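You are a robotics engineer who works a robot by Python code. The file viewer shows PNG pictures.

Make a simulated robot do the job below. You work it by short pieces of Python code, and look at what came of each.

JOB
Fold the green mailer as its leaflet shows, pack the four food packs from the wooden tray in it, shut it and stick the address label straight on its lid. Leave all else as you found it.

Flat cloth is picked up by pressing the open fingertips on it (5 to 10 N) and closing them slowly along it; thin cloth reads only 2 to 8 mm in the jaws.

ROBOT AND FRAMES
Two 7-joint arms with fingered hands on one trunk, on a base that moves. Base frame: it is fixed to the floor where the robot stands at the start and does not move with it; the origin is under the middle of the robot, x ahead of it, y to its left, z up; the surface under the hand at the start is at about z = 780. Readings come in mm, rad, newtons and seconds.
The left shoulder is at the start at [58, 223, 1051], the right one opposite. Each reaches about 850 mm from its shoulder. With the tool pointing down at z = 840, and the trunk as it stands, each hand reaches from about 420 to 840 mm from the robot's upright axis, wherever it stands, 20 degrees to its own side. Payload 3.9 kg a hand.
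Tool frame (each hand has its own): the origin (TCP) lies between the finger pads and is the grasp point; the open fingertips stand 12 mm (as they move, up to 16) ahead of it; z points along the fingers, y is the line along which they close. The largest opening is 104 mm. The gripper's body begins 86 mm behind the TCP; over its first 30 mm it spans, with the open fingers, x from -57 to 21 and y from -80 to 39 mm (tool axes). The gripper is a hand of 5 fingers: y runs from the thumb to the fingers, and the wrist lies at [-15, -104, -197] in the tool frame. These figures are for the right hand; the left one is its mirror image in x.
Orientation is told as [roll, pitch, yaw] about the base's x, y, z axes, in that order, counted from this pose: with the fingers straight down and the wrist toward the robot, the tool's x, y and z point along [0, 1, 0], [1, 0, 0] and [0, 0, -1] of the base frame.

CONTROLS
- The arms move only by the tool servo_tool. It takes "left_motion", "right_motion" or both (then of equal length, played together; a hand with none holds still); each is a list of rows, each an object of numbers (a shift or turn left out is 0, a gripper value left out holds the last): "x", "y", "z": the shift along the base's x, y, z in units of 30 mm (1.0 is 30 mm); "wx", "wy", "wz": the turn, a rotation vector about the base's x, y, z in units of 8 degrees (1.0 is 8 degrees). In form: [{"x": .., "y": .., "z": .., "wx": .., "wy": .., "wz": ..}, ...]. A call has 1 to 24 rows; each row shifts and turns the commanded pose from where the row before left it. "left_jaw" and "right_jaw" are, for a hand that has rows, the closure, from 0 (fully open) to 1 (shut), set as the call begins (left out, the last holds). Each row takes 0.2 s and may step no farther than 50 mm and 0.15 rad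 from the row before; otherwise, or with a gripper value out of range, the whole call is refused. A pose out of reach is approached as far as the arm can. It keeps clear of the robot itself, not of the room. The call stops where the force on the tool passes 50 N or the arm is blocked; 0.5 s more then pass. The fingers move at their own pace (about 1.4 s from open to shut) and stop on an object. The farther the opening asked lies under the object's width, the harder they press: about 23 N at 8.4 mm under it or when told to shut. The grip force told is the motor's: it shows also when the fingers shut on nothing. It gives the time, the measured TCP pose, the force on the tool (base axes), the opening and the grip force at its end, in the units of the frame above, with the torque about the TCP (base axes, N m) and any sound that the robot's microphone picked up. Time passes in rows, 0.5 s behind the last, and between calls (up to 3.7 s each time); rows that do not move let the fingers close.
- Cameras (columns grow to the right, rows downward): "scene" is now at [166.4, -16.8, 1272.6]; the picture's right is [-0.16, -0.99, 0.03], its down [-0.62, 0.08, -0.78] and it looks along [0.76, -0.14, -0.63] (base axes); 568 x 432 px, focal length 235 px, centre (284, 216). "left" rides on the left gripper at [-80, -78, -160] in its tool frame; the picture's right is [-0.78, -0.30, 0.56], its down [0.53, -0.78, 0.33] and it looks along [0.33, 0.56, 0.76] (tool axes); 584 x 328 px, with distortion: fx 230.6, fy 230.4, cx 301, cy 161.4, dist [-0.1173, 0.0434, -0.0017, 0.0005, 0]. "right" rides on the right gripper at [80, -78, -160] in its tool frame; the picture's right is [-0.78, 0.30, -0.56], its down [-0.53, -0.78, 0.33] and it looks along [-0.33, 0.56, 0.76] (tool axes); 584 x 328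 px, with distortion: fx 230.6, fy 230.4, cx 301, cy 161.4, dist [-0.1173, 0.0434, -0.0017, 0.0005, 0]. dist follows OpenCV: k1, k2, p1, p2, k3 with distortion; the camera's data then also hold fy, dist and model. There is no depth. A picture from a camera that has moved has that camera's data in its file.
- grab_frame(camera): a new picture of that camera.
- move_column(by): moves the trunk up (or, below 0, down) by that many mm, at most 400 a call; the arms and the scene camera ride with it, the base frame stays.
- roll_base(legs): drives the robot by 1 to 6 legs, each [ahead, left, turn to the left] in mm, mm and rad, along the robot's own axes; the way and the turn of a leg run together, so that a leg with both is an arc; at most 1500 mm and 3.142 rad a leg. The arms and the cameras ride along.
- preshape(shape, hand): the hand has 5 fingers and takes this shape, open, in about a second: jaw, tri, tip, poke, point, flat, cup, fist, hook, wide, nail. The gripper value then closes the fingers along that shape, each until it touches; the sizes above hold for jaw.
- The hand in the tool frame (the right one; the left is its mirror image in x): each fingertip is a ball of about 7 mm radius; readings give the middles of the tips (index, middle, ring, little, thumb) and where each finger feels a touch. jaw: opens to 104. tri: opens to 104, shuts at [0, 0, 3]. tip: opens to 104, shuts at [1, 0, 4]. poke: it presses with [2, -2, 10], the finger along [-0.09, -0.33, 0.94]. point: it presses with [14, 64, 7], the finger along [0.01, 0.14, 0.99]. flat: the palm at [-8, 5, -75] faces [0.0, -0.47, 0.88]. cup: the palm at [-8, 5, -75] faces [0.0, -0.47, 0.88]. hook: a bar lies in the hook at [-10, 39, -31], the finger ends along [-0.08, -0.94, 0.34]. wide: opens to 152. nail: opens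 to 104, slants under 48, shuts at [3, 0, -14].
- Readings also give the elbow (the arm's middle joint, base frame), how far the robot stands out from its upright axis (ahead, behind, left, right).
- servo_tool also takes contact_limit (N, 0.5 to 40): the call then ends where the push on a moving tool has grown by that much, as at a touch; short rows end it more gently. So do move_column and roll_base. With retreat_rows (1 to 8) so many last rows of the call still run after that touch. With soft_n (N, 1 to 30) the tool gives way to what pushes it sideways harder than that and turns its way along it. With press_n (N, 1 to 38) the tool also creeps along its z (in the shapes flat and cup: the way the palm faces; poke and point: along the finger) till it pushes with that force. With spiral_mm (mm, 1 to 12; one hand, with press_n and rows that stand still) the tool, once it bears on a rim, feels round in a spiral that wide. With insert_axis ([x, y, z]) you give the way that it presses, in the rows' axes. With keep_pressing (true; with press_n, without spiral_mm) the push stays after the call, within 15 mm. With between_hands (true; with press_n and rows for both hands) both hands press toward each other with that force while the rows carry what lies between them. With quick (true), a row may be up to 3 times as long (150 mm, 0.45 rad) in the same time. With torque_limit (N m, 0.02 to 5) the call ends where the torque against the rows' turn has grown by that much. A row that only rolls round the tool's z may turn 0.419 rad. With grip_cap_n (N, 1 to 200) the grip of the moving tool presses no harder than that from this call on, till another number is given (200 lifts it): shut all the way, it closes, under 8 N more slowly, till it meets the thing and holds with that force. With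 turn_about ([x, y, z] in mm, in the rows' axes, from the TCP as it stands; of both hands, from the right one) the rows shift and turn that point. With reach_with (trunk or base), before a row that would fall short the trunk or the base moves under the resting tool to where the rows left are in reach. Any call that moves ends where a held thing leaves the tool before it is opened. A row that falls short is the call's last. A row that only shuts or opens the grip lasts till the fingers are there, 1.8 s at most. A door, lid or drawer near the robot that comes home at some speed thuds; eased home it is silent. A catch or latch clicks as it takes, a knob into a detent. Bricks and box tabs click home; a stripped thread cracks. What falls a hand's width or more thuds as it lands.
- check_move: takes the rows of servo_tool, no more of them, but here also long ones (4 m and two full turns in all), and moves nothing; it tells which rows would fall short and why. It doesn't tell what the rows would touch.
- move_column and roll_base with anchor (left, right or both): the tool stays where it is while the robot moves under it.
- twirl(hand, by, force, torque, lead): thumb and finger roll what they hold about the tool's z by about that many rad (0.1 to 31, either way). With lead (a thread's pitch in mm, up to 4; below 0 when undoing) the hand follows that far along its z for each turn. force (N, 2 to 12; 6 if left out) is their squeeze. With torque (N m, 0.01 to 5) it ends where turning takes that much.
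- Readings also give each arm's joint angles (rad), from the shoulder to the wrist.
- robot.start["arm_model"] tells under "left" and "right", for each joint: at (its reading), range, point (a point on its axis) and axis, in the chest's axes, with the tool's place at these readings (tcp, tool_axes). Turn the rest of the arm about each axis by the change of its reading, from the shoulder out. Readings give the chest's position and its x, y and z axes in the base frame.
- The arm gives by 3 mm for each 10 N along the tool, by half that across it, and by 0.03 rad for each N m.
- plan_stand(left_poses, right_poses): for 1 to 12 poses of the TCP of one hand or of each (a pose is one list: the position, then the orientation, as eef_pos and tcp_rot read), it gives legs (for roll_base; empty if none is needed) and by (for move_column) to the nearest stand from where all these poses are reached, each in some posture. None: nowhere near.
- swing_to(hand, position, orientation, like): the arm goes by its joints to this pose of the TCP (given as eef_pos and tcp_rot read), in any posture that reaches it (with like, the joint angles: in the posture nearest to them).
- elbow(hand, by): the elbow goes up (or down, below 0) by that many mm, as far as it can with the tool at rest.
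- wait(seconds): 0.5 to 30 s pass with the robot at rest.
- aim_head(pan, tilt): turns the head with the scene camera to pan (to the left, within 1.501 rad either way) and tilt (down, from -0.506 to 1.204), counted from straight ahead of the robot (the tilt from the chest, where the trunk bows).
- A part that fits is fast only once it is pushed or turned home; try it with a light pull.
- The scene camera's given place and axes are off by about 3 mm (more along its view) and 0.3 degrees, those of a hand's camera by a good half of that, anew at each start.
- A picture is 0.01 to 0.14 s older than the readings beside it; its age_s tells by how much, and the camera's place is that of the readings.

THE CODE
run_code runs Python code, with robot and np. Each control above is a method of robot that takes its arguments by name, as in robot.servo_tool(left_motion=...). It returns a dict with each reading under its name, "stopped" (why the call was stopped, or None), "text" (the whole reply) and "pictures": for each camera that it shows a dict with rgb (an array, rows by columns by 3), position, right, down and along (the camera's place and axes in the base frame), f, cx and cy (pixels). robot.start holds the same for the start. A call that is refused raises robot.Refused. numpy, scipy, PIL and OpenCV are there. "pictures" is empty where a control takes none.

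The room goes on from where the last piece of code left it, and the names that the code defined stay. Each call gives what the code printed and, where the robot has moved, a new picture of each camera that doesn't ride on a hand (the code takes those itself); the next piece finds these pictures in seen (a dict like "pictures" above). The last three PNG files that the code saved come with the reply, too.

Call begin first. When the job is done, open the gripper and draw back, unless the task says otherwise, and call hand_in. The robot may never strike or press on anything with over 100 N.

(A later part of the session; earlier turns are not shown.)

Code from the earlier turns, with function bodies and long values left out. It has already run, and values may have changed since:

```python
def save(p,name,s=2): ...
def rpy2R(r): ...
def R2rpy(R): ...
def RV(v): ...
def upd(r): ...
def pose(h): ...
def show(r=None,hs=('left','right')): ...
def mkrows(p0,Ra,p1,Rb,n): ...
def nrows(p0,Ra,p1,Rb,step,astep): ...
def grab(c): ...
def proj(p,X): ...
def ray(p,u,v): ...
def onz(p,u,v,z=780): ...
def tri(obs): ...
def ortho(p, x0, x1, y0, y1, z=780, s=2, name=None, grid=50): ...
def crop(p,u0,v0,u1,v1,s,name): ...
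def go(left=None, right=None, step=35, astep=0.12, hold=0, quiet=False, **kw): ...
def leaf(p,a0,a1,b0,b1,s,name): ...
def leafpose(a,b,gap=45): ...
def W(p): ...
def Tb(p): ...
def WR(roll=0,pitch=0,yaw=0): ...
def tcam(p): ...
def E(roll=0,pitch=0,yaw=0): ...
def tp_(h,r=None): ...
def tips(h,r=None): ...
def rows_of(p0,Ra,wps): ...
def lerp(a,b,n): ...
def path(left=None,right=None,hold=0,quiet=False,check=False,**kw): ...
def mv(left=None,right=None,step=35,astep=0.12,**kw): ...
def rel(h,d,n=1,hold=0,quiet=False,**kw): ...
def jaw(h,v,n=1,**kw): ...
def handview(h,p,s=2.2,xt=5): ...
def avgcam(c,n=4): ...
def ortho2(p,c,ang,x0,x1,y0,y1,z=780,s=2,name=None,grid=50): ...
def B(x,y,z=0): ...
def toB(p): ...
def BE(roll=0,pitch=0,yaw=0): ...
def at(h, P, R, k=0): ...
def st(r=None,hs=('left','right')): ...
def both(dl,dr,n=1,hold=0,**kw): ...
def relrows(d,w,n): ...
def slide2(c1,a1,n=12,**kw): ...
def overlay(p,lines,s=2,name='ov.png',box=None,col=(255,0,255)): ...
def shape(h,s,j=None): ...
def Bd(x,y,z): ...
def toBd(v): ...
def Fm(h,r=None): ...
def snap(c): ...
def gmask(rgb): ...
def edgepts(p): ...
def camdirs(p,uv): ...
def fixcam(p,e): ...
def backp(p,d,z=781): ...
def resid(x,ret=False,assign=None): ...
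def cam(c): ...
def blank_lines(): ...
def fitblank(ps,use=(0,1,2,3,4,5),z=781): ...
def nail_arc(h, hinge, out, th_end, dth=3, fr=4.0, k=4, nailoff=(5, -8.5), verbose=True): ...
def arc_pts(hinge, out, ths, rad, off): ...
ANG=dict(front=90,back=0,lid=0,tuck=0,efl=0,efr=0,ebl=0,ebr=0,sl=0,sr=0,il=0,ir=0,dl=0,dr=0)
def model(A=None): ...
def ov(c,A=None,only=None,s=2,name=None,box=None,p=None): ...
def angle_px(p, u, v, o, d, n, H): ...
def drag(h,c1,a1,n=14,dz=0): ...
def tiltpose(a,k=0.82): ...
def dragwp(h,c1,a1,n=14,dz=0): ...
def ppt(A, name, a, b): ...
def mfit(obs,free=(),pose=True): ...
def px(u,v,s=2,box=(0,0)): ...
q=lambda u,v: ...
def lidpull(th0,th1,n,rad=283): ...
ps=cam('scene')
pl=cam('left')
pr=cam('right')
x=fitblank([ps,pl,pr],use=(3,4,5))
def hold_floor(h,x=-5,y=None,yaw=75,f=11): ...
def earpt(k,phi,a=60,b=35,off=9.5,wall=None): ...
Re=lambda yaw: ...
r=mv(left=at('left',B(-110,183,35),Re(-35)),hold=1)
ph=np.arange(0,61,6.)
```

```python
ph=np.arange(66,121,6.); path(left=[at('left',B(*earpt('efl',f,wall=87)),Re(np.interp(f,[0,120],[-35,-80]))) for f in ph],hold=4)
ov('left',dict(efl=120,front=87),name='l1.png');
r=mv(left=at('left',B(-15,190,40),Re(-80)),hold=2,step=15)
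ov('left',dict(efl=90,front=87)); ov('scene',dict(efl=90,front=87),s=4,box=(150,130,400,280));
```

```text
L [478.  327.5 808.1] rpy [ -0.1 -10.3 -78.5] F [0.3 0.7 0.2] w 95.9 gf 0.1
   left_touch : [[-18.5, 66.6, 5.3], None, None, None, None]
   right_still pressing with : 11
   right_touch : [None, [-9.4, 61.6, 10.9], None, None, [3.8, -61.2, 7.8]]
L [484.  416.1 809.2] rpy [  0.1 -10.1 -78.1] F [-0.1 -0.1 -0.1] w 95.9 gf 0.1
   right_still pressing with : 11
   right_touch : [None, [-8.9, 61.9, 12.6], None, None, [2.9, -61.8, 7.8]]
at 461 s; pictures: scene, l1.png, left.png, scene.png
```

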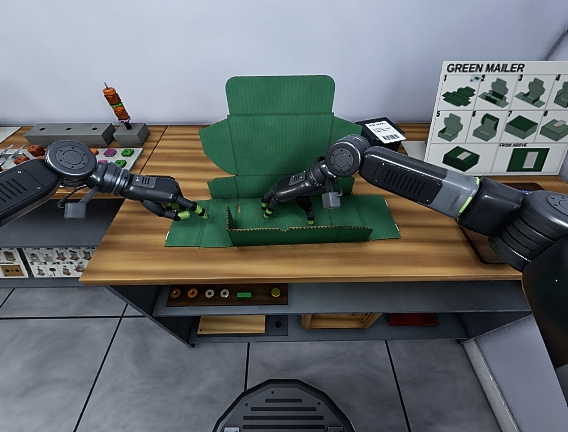

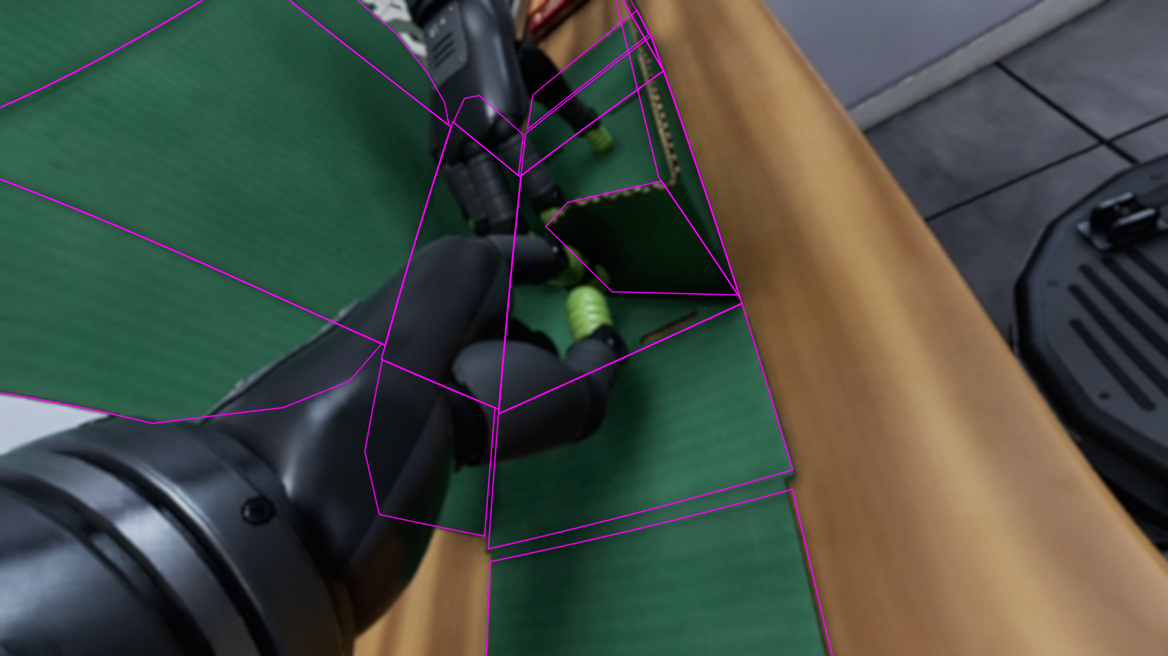

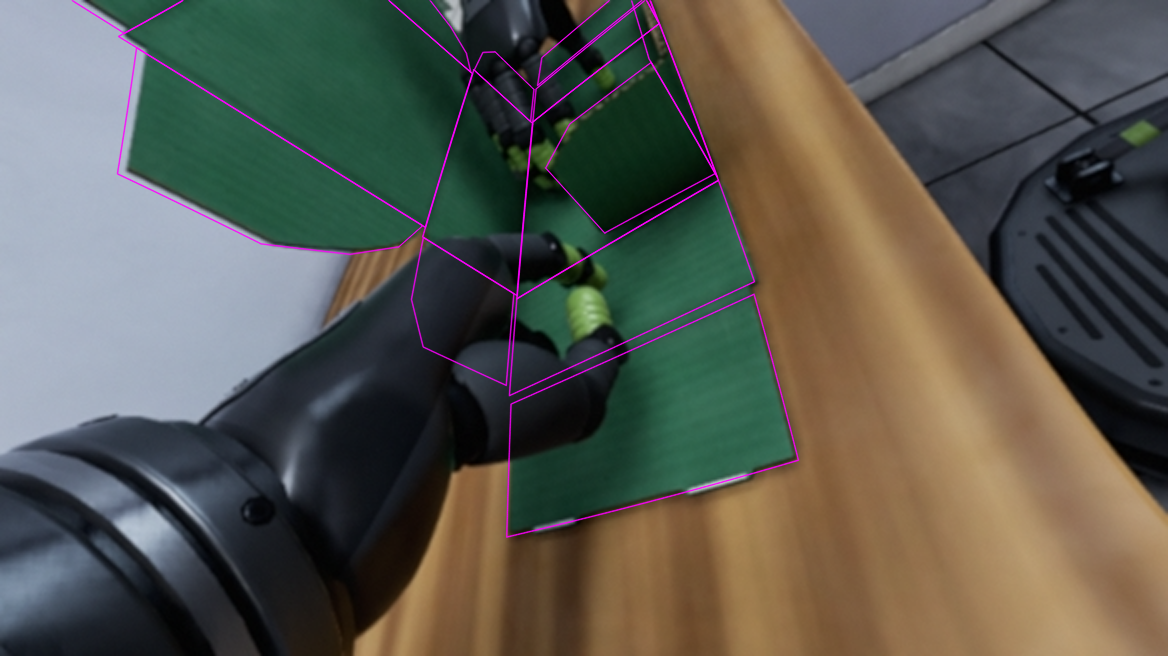

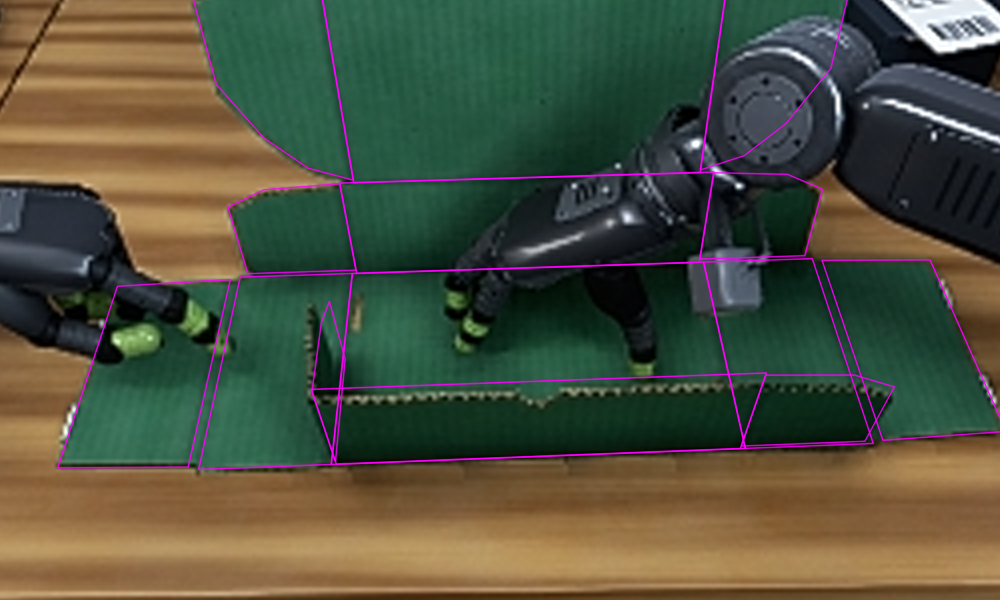

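```python
ANG.update(efl=82,front=82)
r=mv(left=at('left',B(20,235,45),Re(-75)),quiet=True)
r=mv(left=at('left',B(105,230,35),Re(-75)),quiet=True)
r=mv(left=at('left',B(103,183,33),Re(-75)),step=15,hold=1)
ph=np.arange(0,61,6.); path(left=[at('left',B(*earpt('ebl',f,a=60,b=33,wall=88)),Re(np.interp(f,[0,120],[-75,-58]))) for f in ph],hold=2)
ov('left',dict(ebl=60,back=88),name='l1.png')
ph=np.arange(66,123,6.2); path(left=[at('left',B(*earpt('ebl',f,a=60,b=33,wall=87)),Re(np.interp(f,[0,120],[-75,-58]))) for f in ph],hold=4)
r=mv(left=at('left',B(5,190,40),Re(-70)),hold=2,step=15)
ov('left',dict(ebl=85)); ov('scene',dict(ebl=85),s=4,box=(150,60,400,280));
```

```text
L [596.3 412.3 800.7] rpy [ -0.1  -9.8 -73.1] F [-0.1 -0.3 -0.9] w 95.9 gf 0.0
   right_still pressing with : 11
   right_touch : [None, [-8.5, 62.3, 11.4], None, None, [3.9, -63.7, 7.3]]
L [520.3 386.4 803.7] rpy [  0.  -10.1 -64.3] F [1.4 1.3 0.3] w 95.9 gf 0.1
   left_touch : [[-18.2, 67.9, 4.8], None, None, None, None]
   right_still pressing with : 11
   right_touch : [None, [-9.0, 61.1, 11.7], None, None, [4.3, -61.8, 7.1]]
L [504.5 320.5 808.1] rpy [ -0.2 -10.2 -56.5] F [-0.3  0.5  0.4] w 95.9 gf 0.1
   left_touch : [[-14.1, 67.0, 1.1], None, None, None, None]
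   right_still pressing with : 11
   right_touch : [None, [-8.9, 62.0, 12.1], None, None, [4.2, -61.8, 8.5]]
L [493.8 412.9 806.6] rpy [  0.5 -10.1 -68.5] F [-0.6  0.4  0.1] w 0.0 gf 0.0
   right_still pressing with : 11
   right_touch : [None, [-8.7, 62.2, 10.5], None, None, [3.9, -61.9, 7.7]]
at 477 s; pictures: scene, l1.png, left.png, scene.png
```

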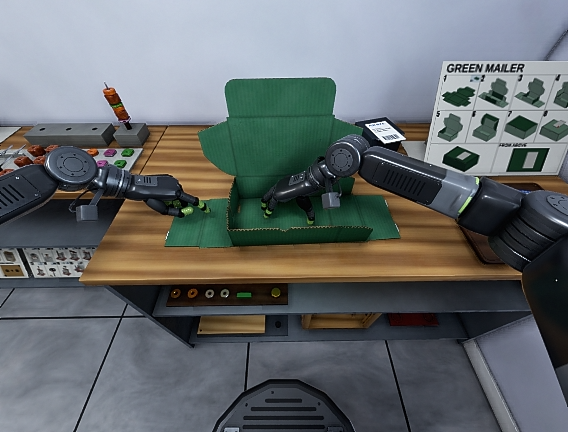

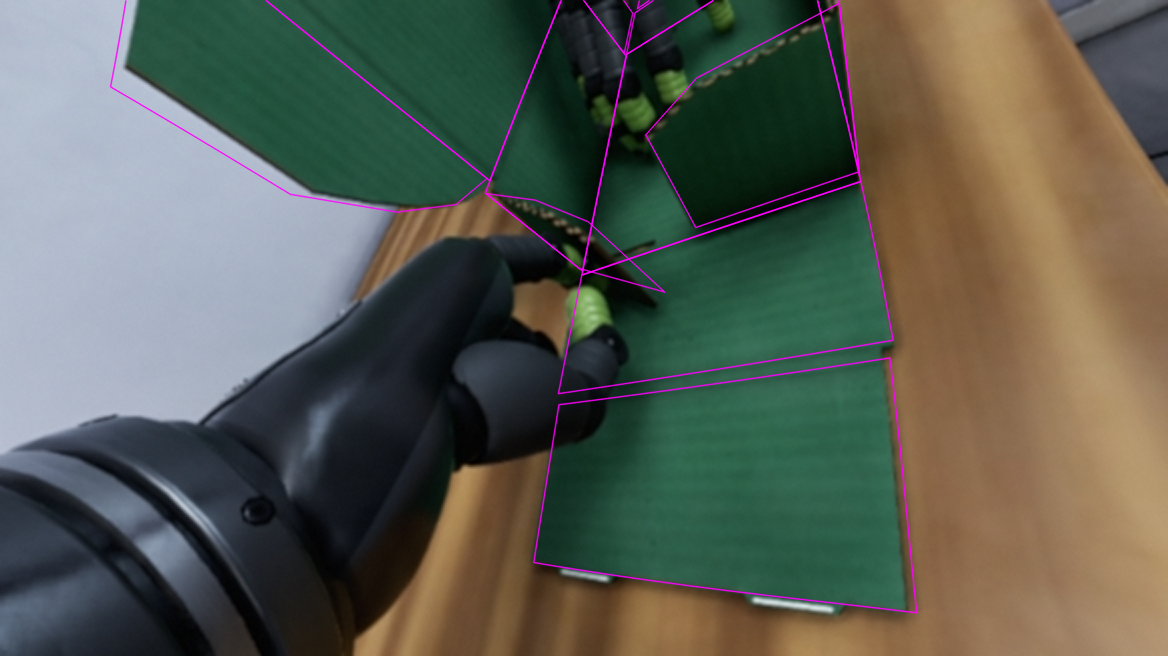

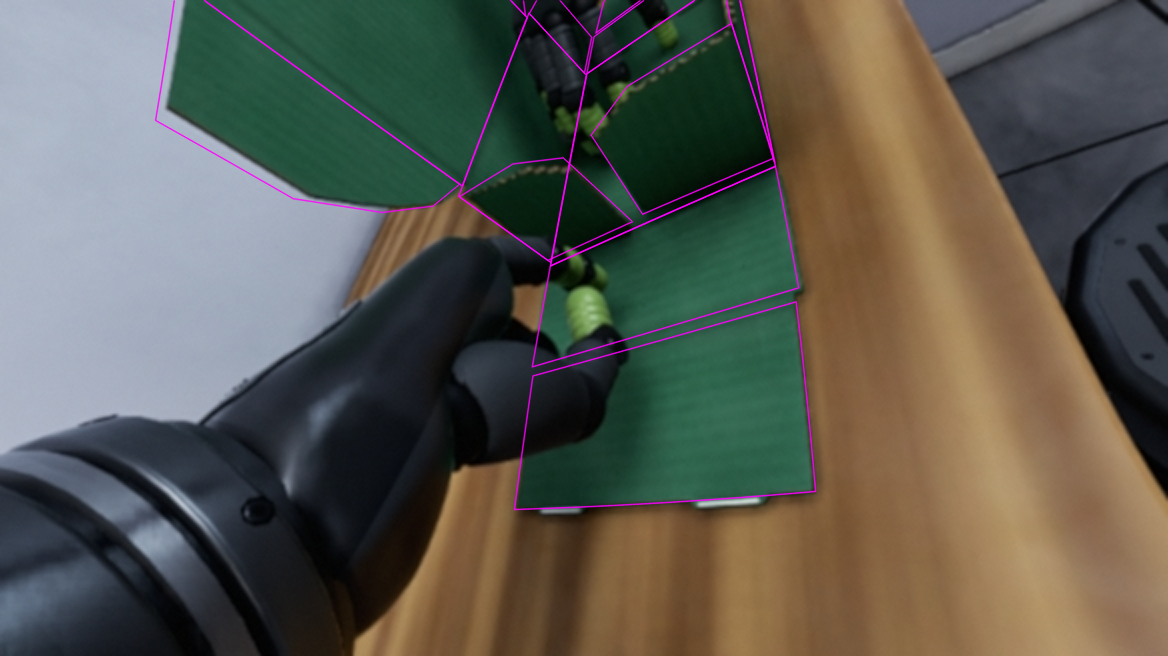

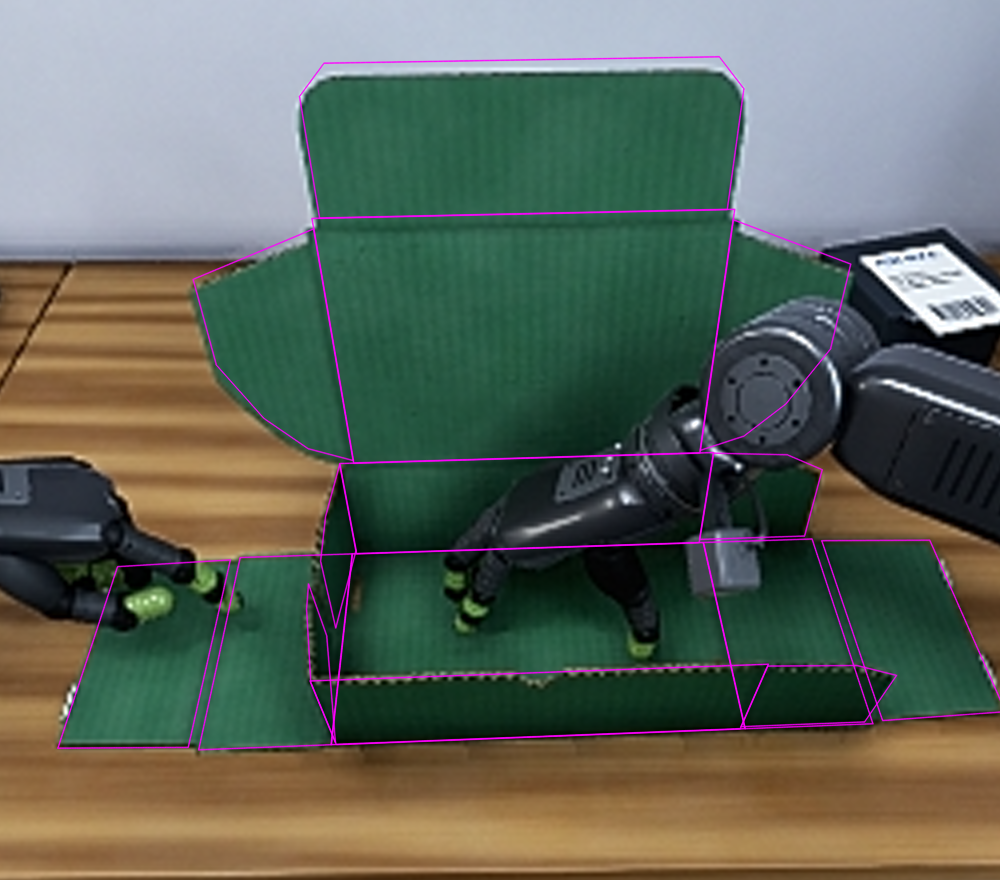

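```python
ANG.update(ebl=82,back=89)
def unhold(h):
    s=1 if h=='left' else -1
    rel(h,[0,0,105],n=6,quiet=True)
    mv(**{h:(B(-60,s*150,170),None)},quiet=True)
r=mv(left=(B(-50,280,130),BE(0,0,-70)),quiet=True)
unhold('right'); r=mv(right=(B(-110,-270,130),BE(0,-10,40)),quiet=True)
shape('left','jaw',0); shape('right','point',0)
x=fitblank([cam('scene'),cam('left'),cam('right')],use=(3,4,5)); BX={'c':x[:2],'a':x[2]}
hold_floor('left')
r=mv(right=at('right',B(-115,-185,110),Re(35)),quiet=True)
r=mv(right=at('right',B(-110,-183,35),Re(35)),hold=1,quiet=True)
ph=np.arange(0,124,6.15); path(right=[at('right',B(*earpt('efr',f,wall=85)),Re(np.interp(f,[0,120],[35,80]))) for f in ph],hold=4)
ov('right',dict(efr=122,front=85),name='r1.png');
r=mv(right=at('right',B(-15,-190,40),Re(80)),hold=2,step=15,quiet=True)
ov('scene',dict(efr=84),s=4,box=(180,60,430,280));
```

```text
fit [504.645 164.002   1.53 ] n [ 88 176  73] rms 1.1013482521240034
STOPPED: stopped in row 5 (left hand): the force on the tool changed by as much as was asked; the commanded pose now li
L [498.9 178.7 794.1] rpy [ -0.3  -1.3 -73.9] F [-0.1 -0.   0.7] w 101.7 gf 0.1
   left_touch : [None, [8.6, 62.4, 12.0], None, None, None]
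L [498.7 177.1 792.4] rpy [  0.1  -1.9 -73.8] F [-2.   1.8  9.2] w 95.9 gf 0.1
   left_still pressing with : 11
   left_touch : [None, [9.4, 62.5, 11.1], None, None, [-0.1, -59.4, 7.0]]
R [484.5   3.  809.2] rpy [ -0.1 -10.   81. ] F [ 0.4 -0.9  0.2] w 0.0 gf 0.0
   left_still pressing with : 11
   left_touch : [None, [9.0, 62.5, 10.8], None, None, [-2.8, -62.7, 7.7]]
   right_touch : [[18.4, 68.9, 5.1], None, None, None, None]
at 512 s; pictures: scene, r1.png, scene.png
```

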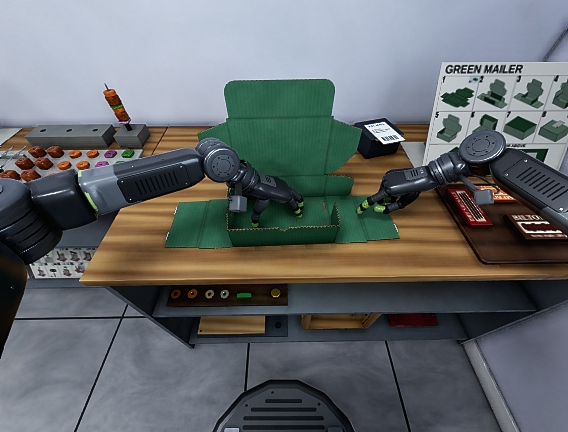

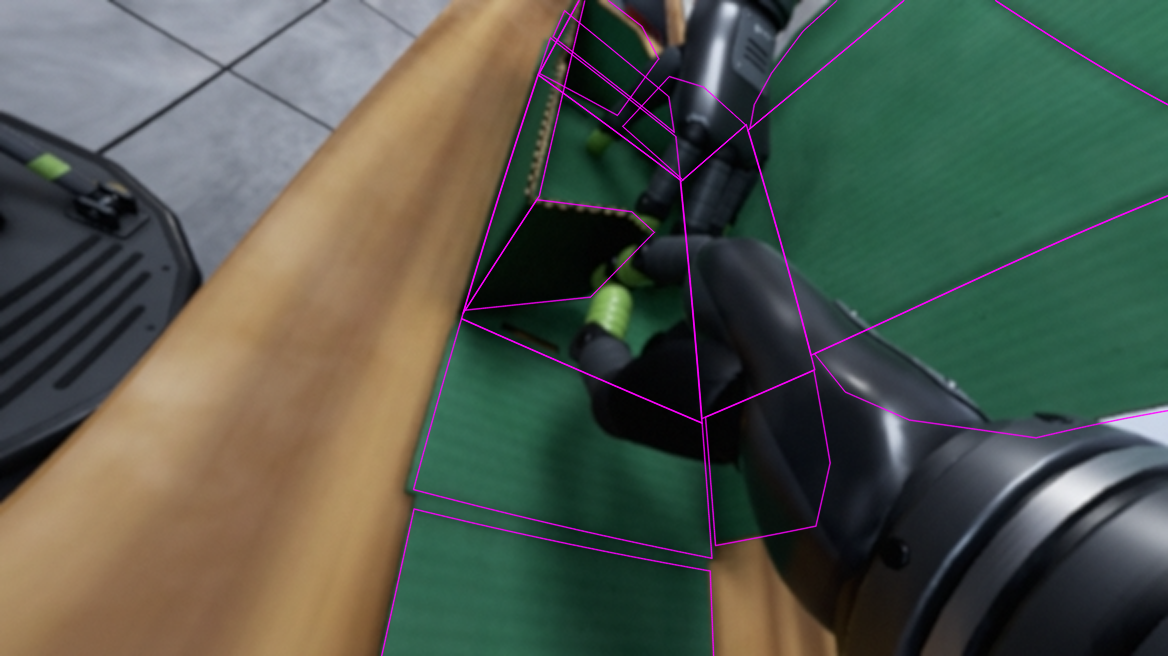

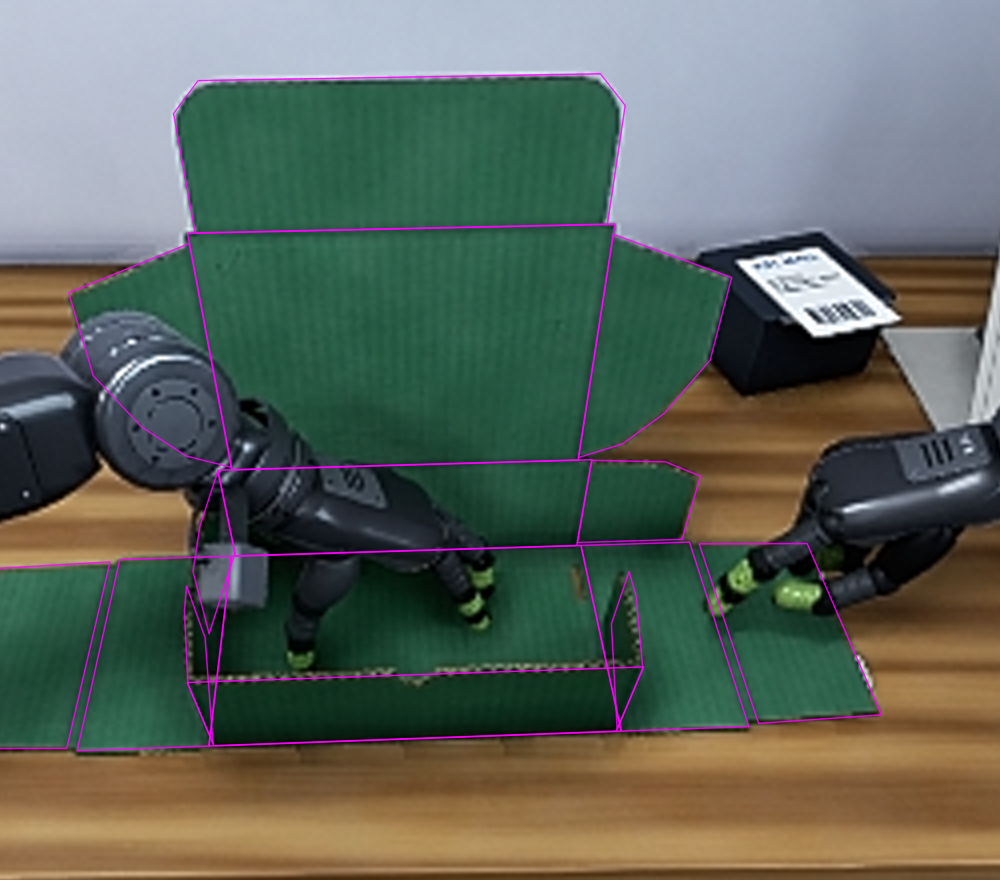

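```python
ANG.update(efr=86,front=83)
r=mv(right=at('right',B(20,-235,45),Re(75)),quiet=True)
r=mv(right=at('right',B(105,-230,35),Re(75)),quiet=True)
r=mv(right=at('right',B(103,-183,33),Re(75)),step=15,hold=1,quiet=True)
ph=np.arange(0,126,6.25); path(right=[at('right',B(*earpt('ebr',f,a=60,b=33,wall=89)),Re(np.interp(f,[0,120],[75,58]))) for f in ph],hold=4)
r=mv(right=at('right',B(5,-200,45),Re(70)),hold=2,step=15)
ov('right',dict(ebr=85)); ov('scene',dict(ebr=85),s=4,box=(180,60,430,280));
```

```text
R [513.5  11.5 804.1] rpy [  0.2 -10.   59.4] F [-0.7 -0.7  0.2] w 96.1 gf 0.0
   left_still pressing with : 11
   left_touch : [None, [9.2, 61.3, 11.9], None, None, [-2.5, -63.3, 8.3]]
   right_touch : [[10.5, 69.0, 4.4], None, None, None, None]
R [506.6 -97.4 813.5] rpy [-0.3 -9.8 71.5] F [-0.1 -0.1 -0.1] w 0.0 gf 0.0
   left_still pressing with : 11
   left_touch : [None, [9.2, 61.6, 11.3], None, None, [-2.6, -62.6, 7.8]]
at 528 s; pictures: scene, right.png, scene.png
```

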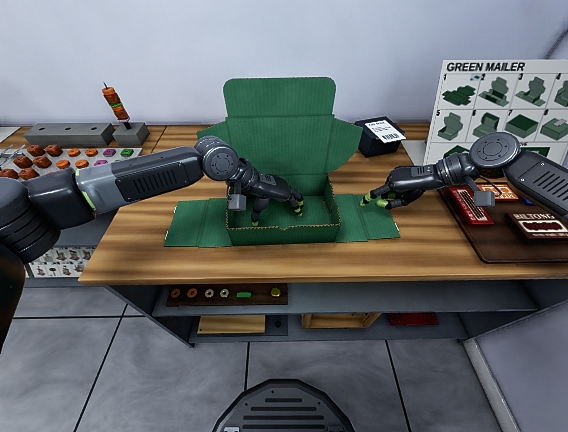

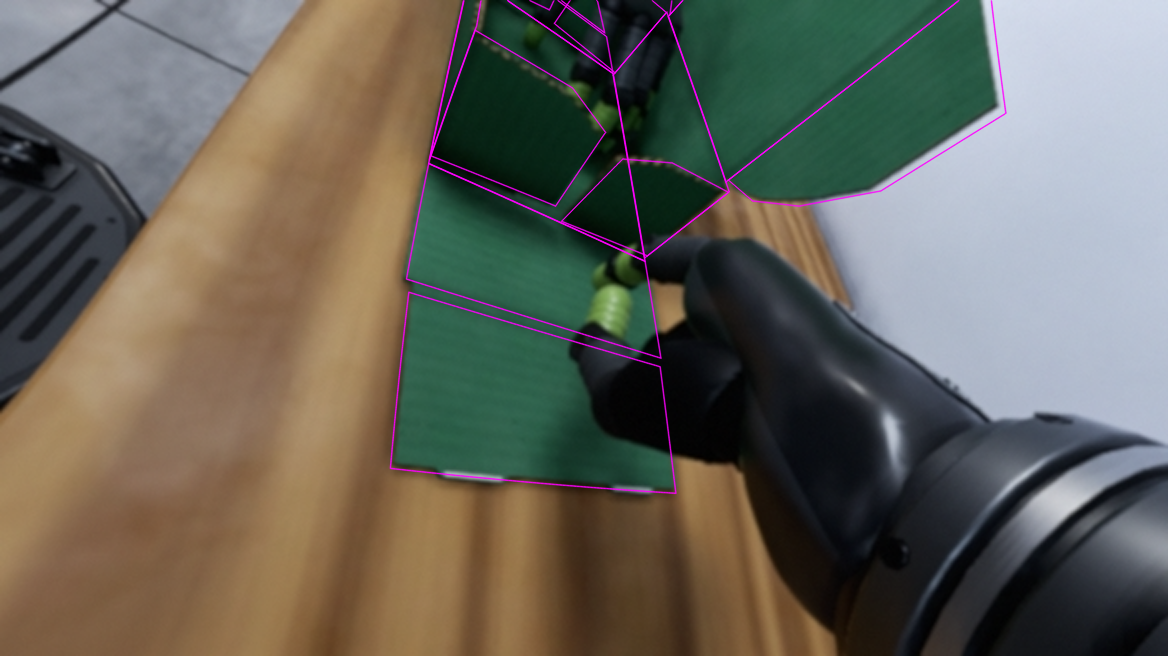

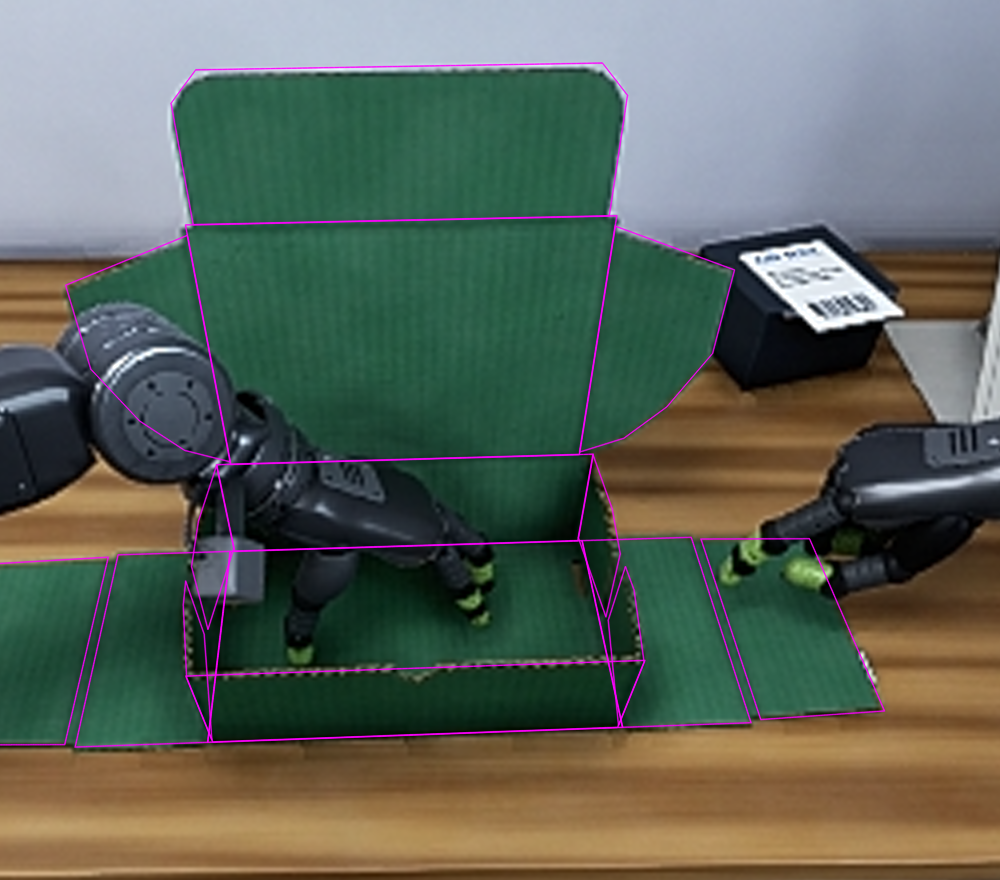

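```python
ANG.update(ebr=85,back=90,lid=-1)
Rq=BE(0,-25,30)
r=mv(right=at('right',B(-30,-210,190),BE(0,-20,50)),quiet=True)
r=mv(right=at('right',B(45,-85,215),Rq),quiet=True)
P=arc_pts((79,-85,1),(1,0,0),np.arange(92,66,-2.5),212,-9)
r=path(right=[at('right',B(*q_),Rq) for q_ in P],hold=5); print(Fm('right'))
r=mv(right=at('right',B(30,-100,215),Rq),step=15,quiet=True)
r=mv(right=(B(-20,-290,120),BE(0,-4,80)),quiet=True)
shape('right','nail',0.55)
pr=ov('right',dict(back=85)); ps=ov('scene',dict(back=85),s=4,box=(180,60,430,280));
```

```text
R [617.8  41.6 953.3] rpy [ -0.1 -24.9  31.7] F [-0.4 -0.2  0.1] w 0.0 gf 0.2
   left_still pressing with : 11
   left_touch : [None, [9.2, 62.2, 11.6], None, None, [-2.0, -62.4, 7.8]]
[-0.444 -0.182  0.13 ]
at 545 s; pictures: scene, right.png, scene.png
```

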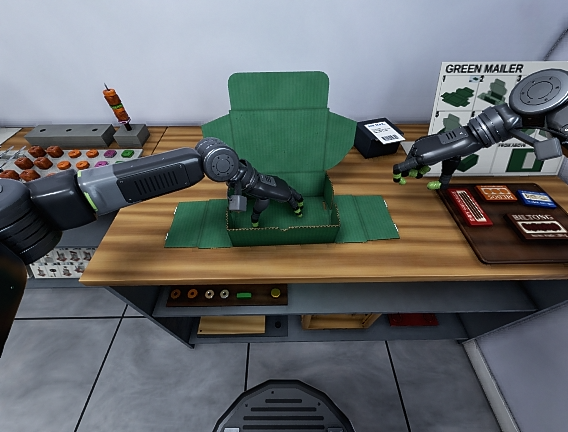

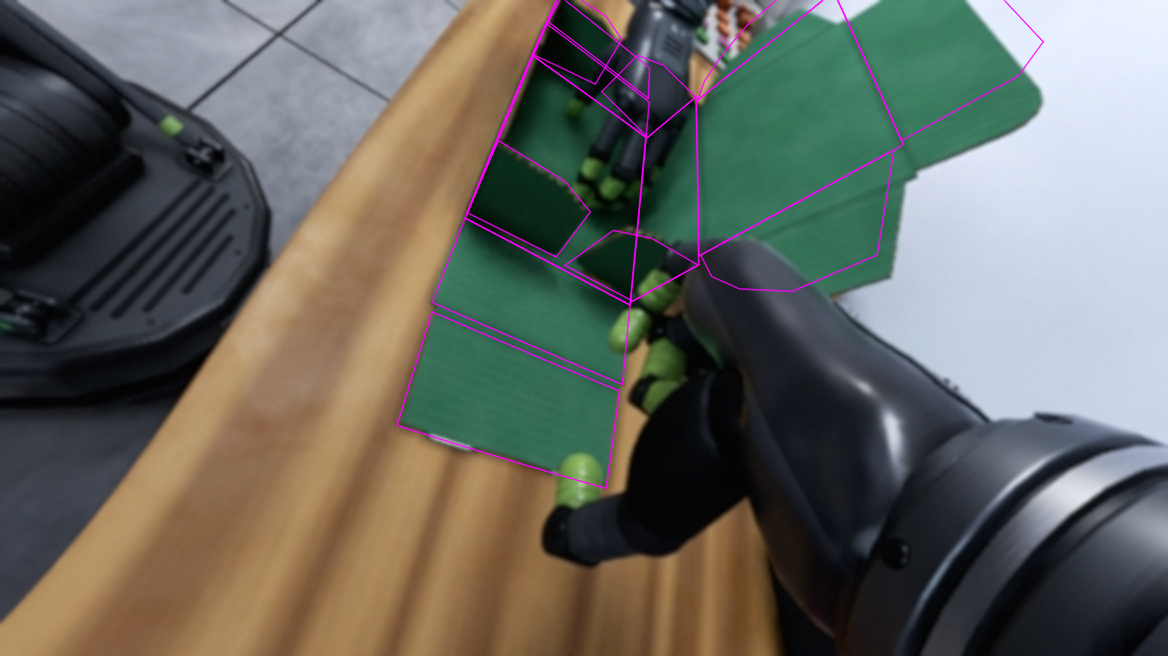

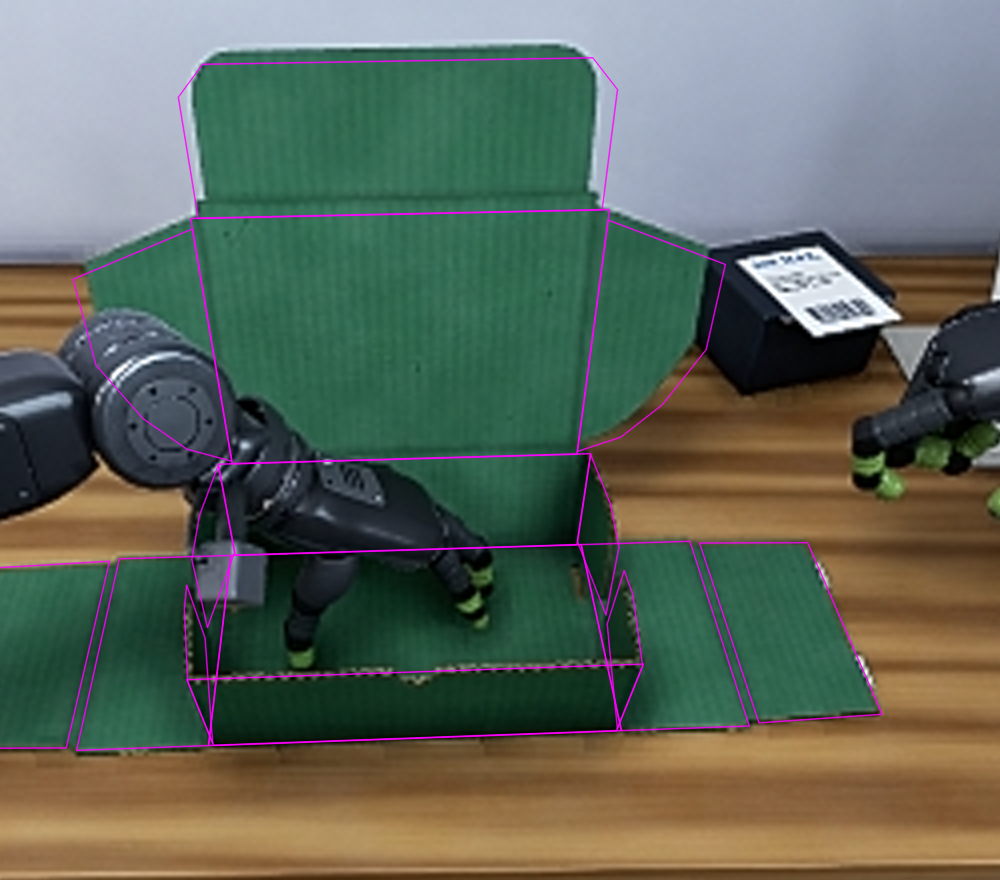

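```python
ANG.update(back=81,lid=-3)
def nail_start(h,s,Rn,fr=4.0):
    mv(**{h:at(h,B(0,s*299,45),Rn,4)},quiet=True)
    mv(**{h:at(h,B(0,s*299,13),Rn,4)},hold=2,quiet=True,step=12)
    r=rel(h,[0,0,0],n=10,press_n=2,quiet=True); print(toB(tips(h)[4]),toB(tips(h)[0]),Fm(h))
    for i in range(4):
        if Fm(h)[2]>1.5: break
        r=rel(h,[0,0,-0.5],hold=3,quiet=True); print('dn',Fm(h))
    for i in range(12):
        r=rel(h,Bd(0,-s*1.5,0),hold=3,quiet=True)
        print(toB(tips(h)[4]),Fm(h),r.get(h+'_touch'))
        if s*Fm(h)[1]>fr+0.3*Fm(h)[2]-0.5: break
def nail_lift(h,s,fr=4.0,n=8):
    for i in range(n):
        f=s*Fm(h)[1]
        r=rel(h,Bd(0,-s*(np.clip((fr-f)*0.4,-0.5,1.2)),1.5),hold=3,quiet=True)
        print(toB(tips(h)[4]),Fm(h),r.get(h+'_touch'))
        if s*Fm(h)[1]<0.6: break
nail_start('right',-1,BE(0,-4,86),fr=3.5)
nail_lift('right',-1,fr=3.5)
ov('right');
```

```text
[   0.952 -299.935    7.93 ] [   4.852 -237.28    11.908] [0.083 0.134 0.86 ]
dn [ 1.179 -0.153  2.96 ]
[  -0.41  -299.291    7.15 ] [ 0.906 -0.73   3.24 ] [None, None, None, None, [-1.3, -26.6, -6.4]]
[  -0.541 -297.671    7.386] [ 0.577 -1.003  3.02 ] [None, None, None, None, [-1.7, -25.9, -5.9]]
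[   0.162 -296.036    8.471] [-1.287 -0.45   3.22 ] [None, None, None, None, [-2.3, -27.2, -6.4]]
[  -0.001 -293.936    8.433] [-0.17 -1.24  3.49] [None, None, None, None, [-3.9, -26.8, -6.4]]
[   0.433 -293.622    7.54 ] [ 0.117 -1.726  4.87 ] [None, None, None, None, [-1.5, -28.5, -6.5]]
[  -0.71  -290.739    9.54 ] [ 0.726 -1.32   3.33 ] [None, None, None, None, [-2.6, -25.8, -6.2]]
[  -0.208 -290.251    7.357] [ 0.303 -2.757  4.27 ] [None, None, None, None, [-1.0, -26.3, -6.8]]
[   0.004 -290.831    7.563] [ 0.514 -4.497  4.3  ] [None, None, None, None, [-0.9, -26.2, -7.9]]
[  -0.667 -289.97     9.242] [ 0.289 -4.759  1.99 ] [None, None, None, None, [2.0, -26.1, -7.6]]
[   1.904 -289.155    7.798] [ 0.531 -2.931  0.11 ] [None, None, None, None, [2.3, -26.7, -7.1]]
[   0.162 -289.598    9.899] [ 0.288 -3.2   -0.1  ] [None, None, None, None, [2.9, -26.2, -7.3]]
[   0.784 -289.056   10.294] [-0.107 -3.797 -0.34 ] [None, None, None, None, [1.7, -26.1, -7.0]]
[  -0.155 -289.592   13.539] [-0.951 -3.182 -0.21 ] [None, None, None, None, [1.2, -26.2, -6.8]]
[  -0.745 -289.739   14.439] [-0.625 -2.855  0.02 ] [None, None, None, None, [0.2, -25.7, -7.5]]
[  -1.238 -289.599   16.074] [-0.583 -3.905 -0.3  ] [None, None, None, None, [1.3, -27.3, -7.3]]
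[  -0.144 -290.08    18.739] [-0.438 -3.962 -0.02 ] [None, None, None, None, [0.6, -26.0, -7.3]]
at 572 s; pictures: scene, right.png
```

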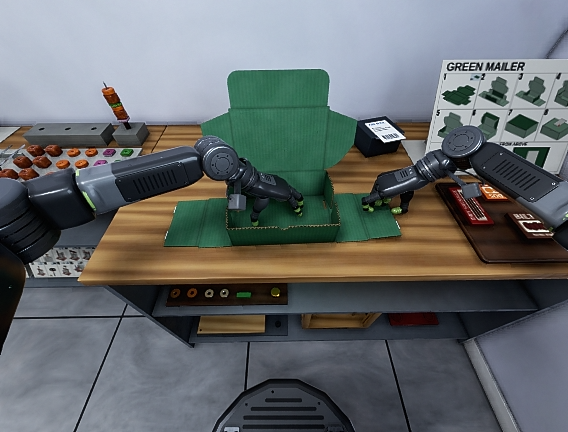

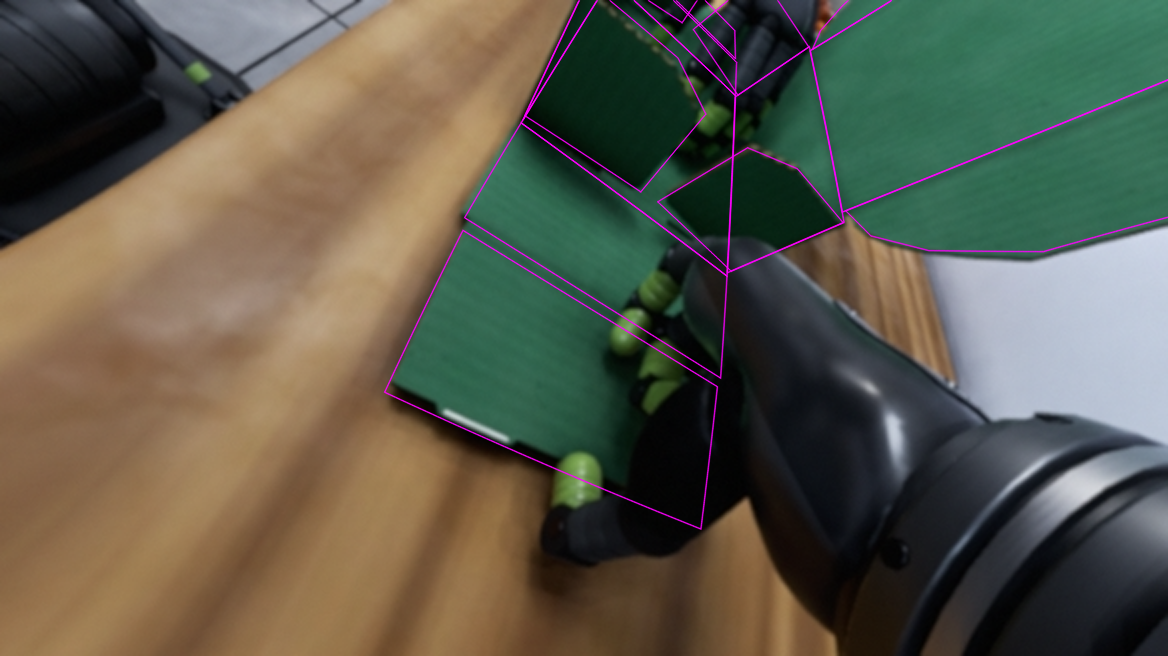

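```python
nail_arc('right',(0,-124,1),(0,-1,0),30,dth=2.2,fr=2.8)
ov('right',dict(sr=28)); ov('scene',dict(sr=28),s=4,box=(200,110,450,280));
```

```text
th 3.3 r 161.3 Fr 4.0 Ft 0.2 [None, None, None, None, [0.6, -26.0, -7.3]]
th 5.2 r 161.3 Fr 4.0 Ft 0.4 [None, None, None, None, [-2.3, -25.8, -5.6]]
th 7.7 r 160.5 Fr 2.2 Ft 0.6 [None, None, None, None, [-3.4, -26.2, -6.0]]
th 9.6 r 158.2 Fr 1.7 Ft 0.4 [None, None, None, None, [-2.4, -25.6, -6.1]]
th 12.3 r 159.3 Fr 2.8 Ft 0.4 [None, None, None, None, [-2.6, -26.4, -6.3]]
th 14.3 r 161.2 Fr 2.7 Ft 0.4 [None, None, None, None, [-1.4, -26.0, -5.8]]
th 16.6 r 158.3 Fr 0.1 Ft 0.1 None
at 581 s; pictures: scene, right.png, scene.png
```

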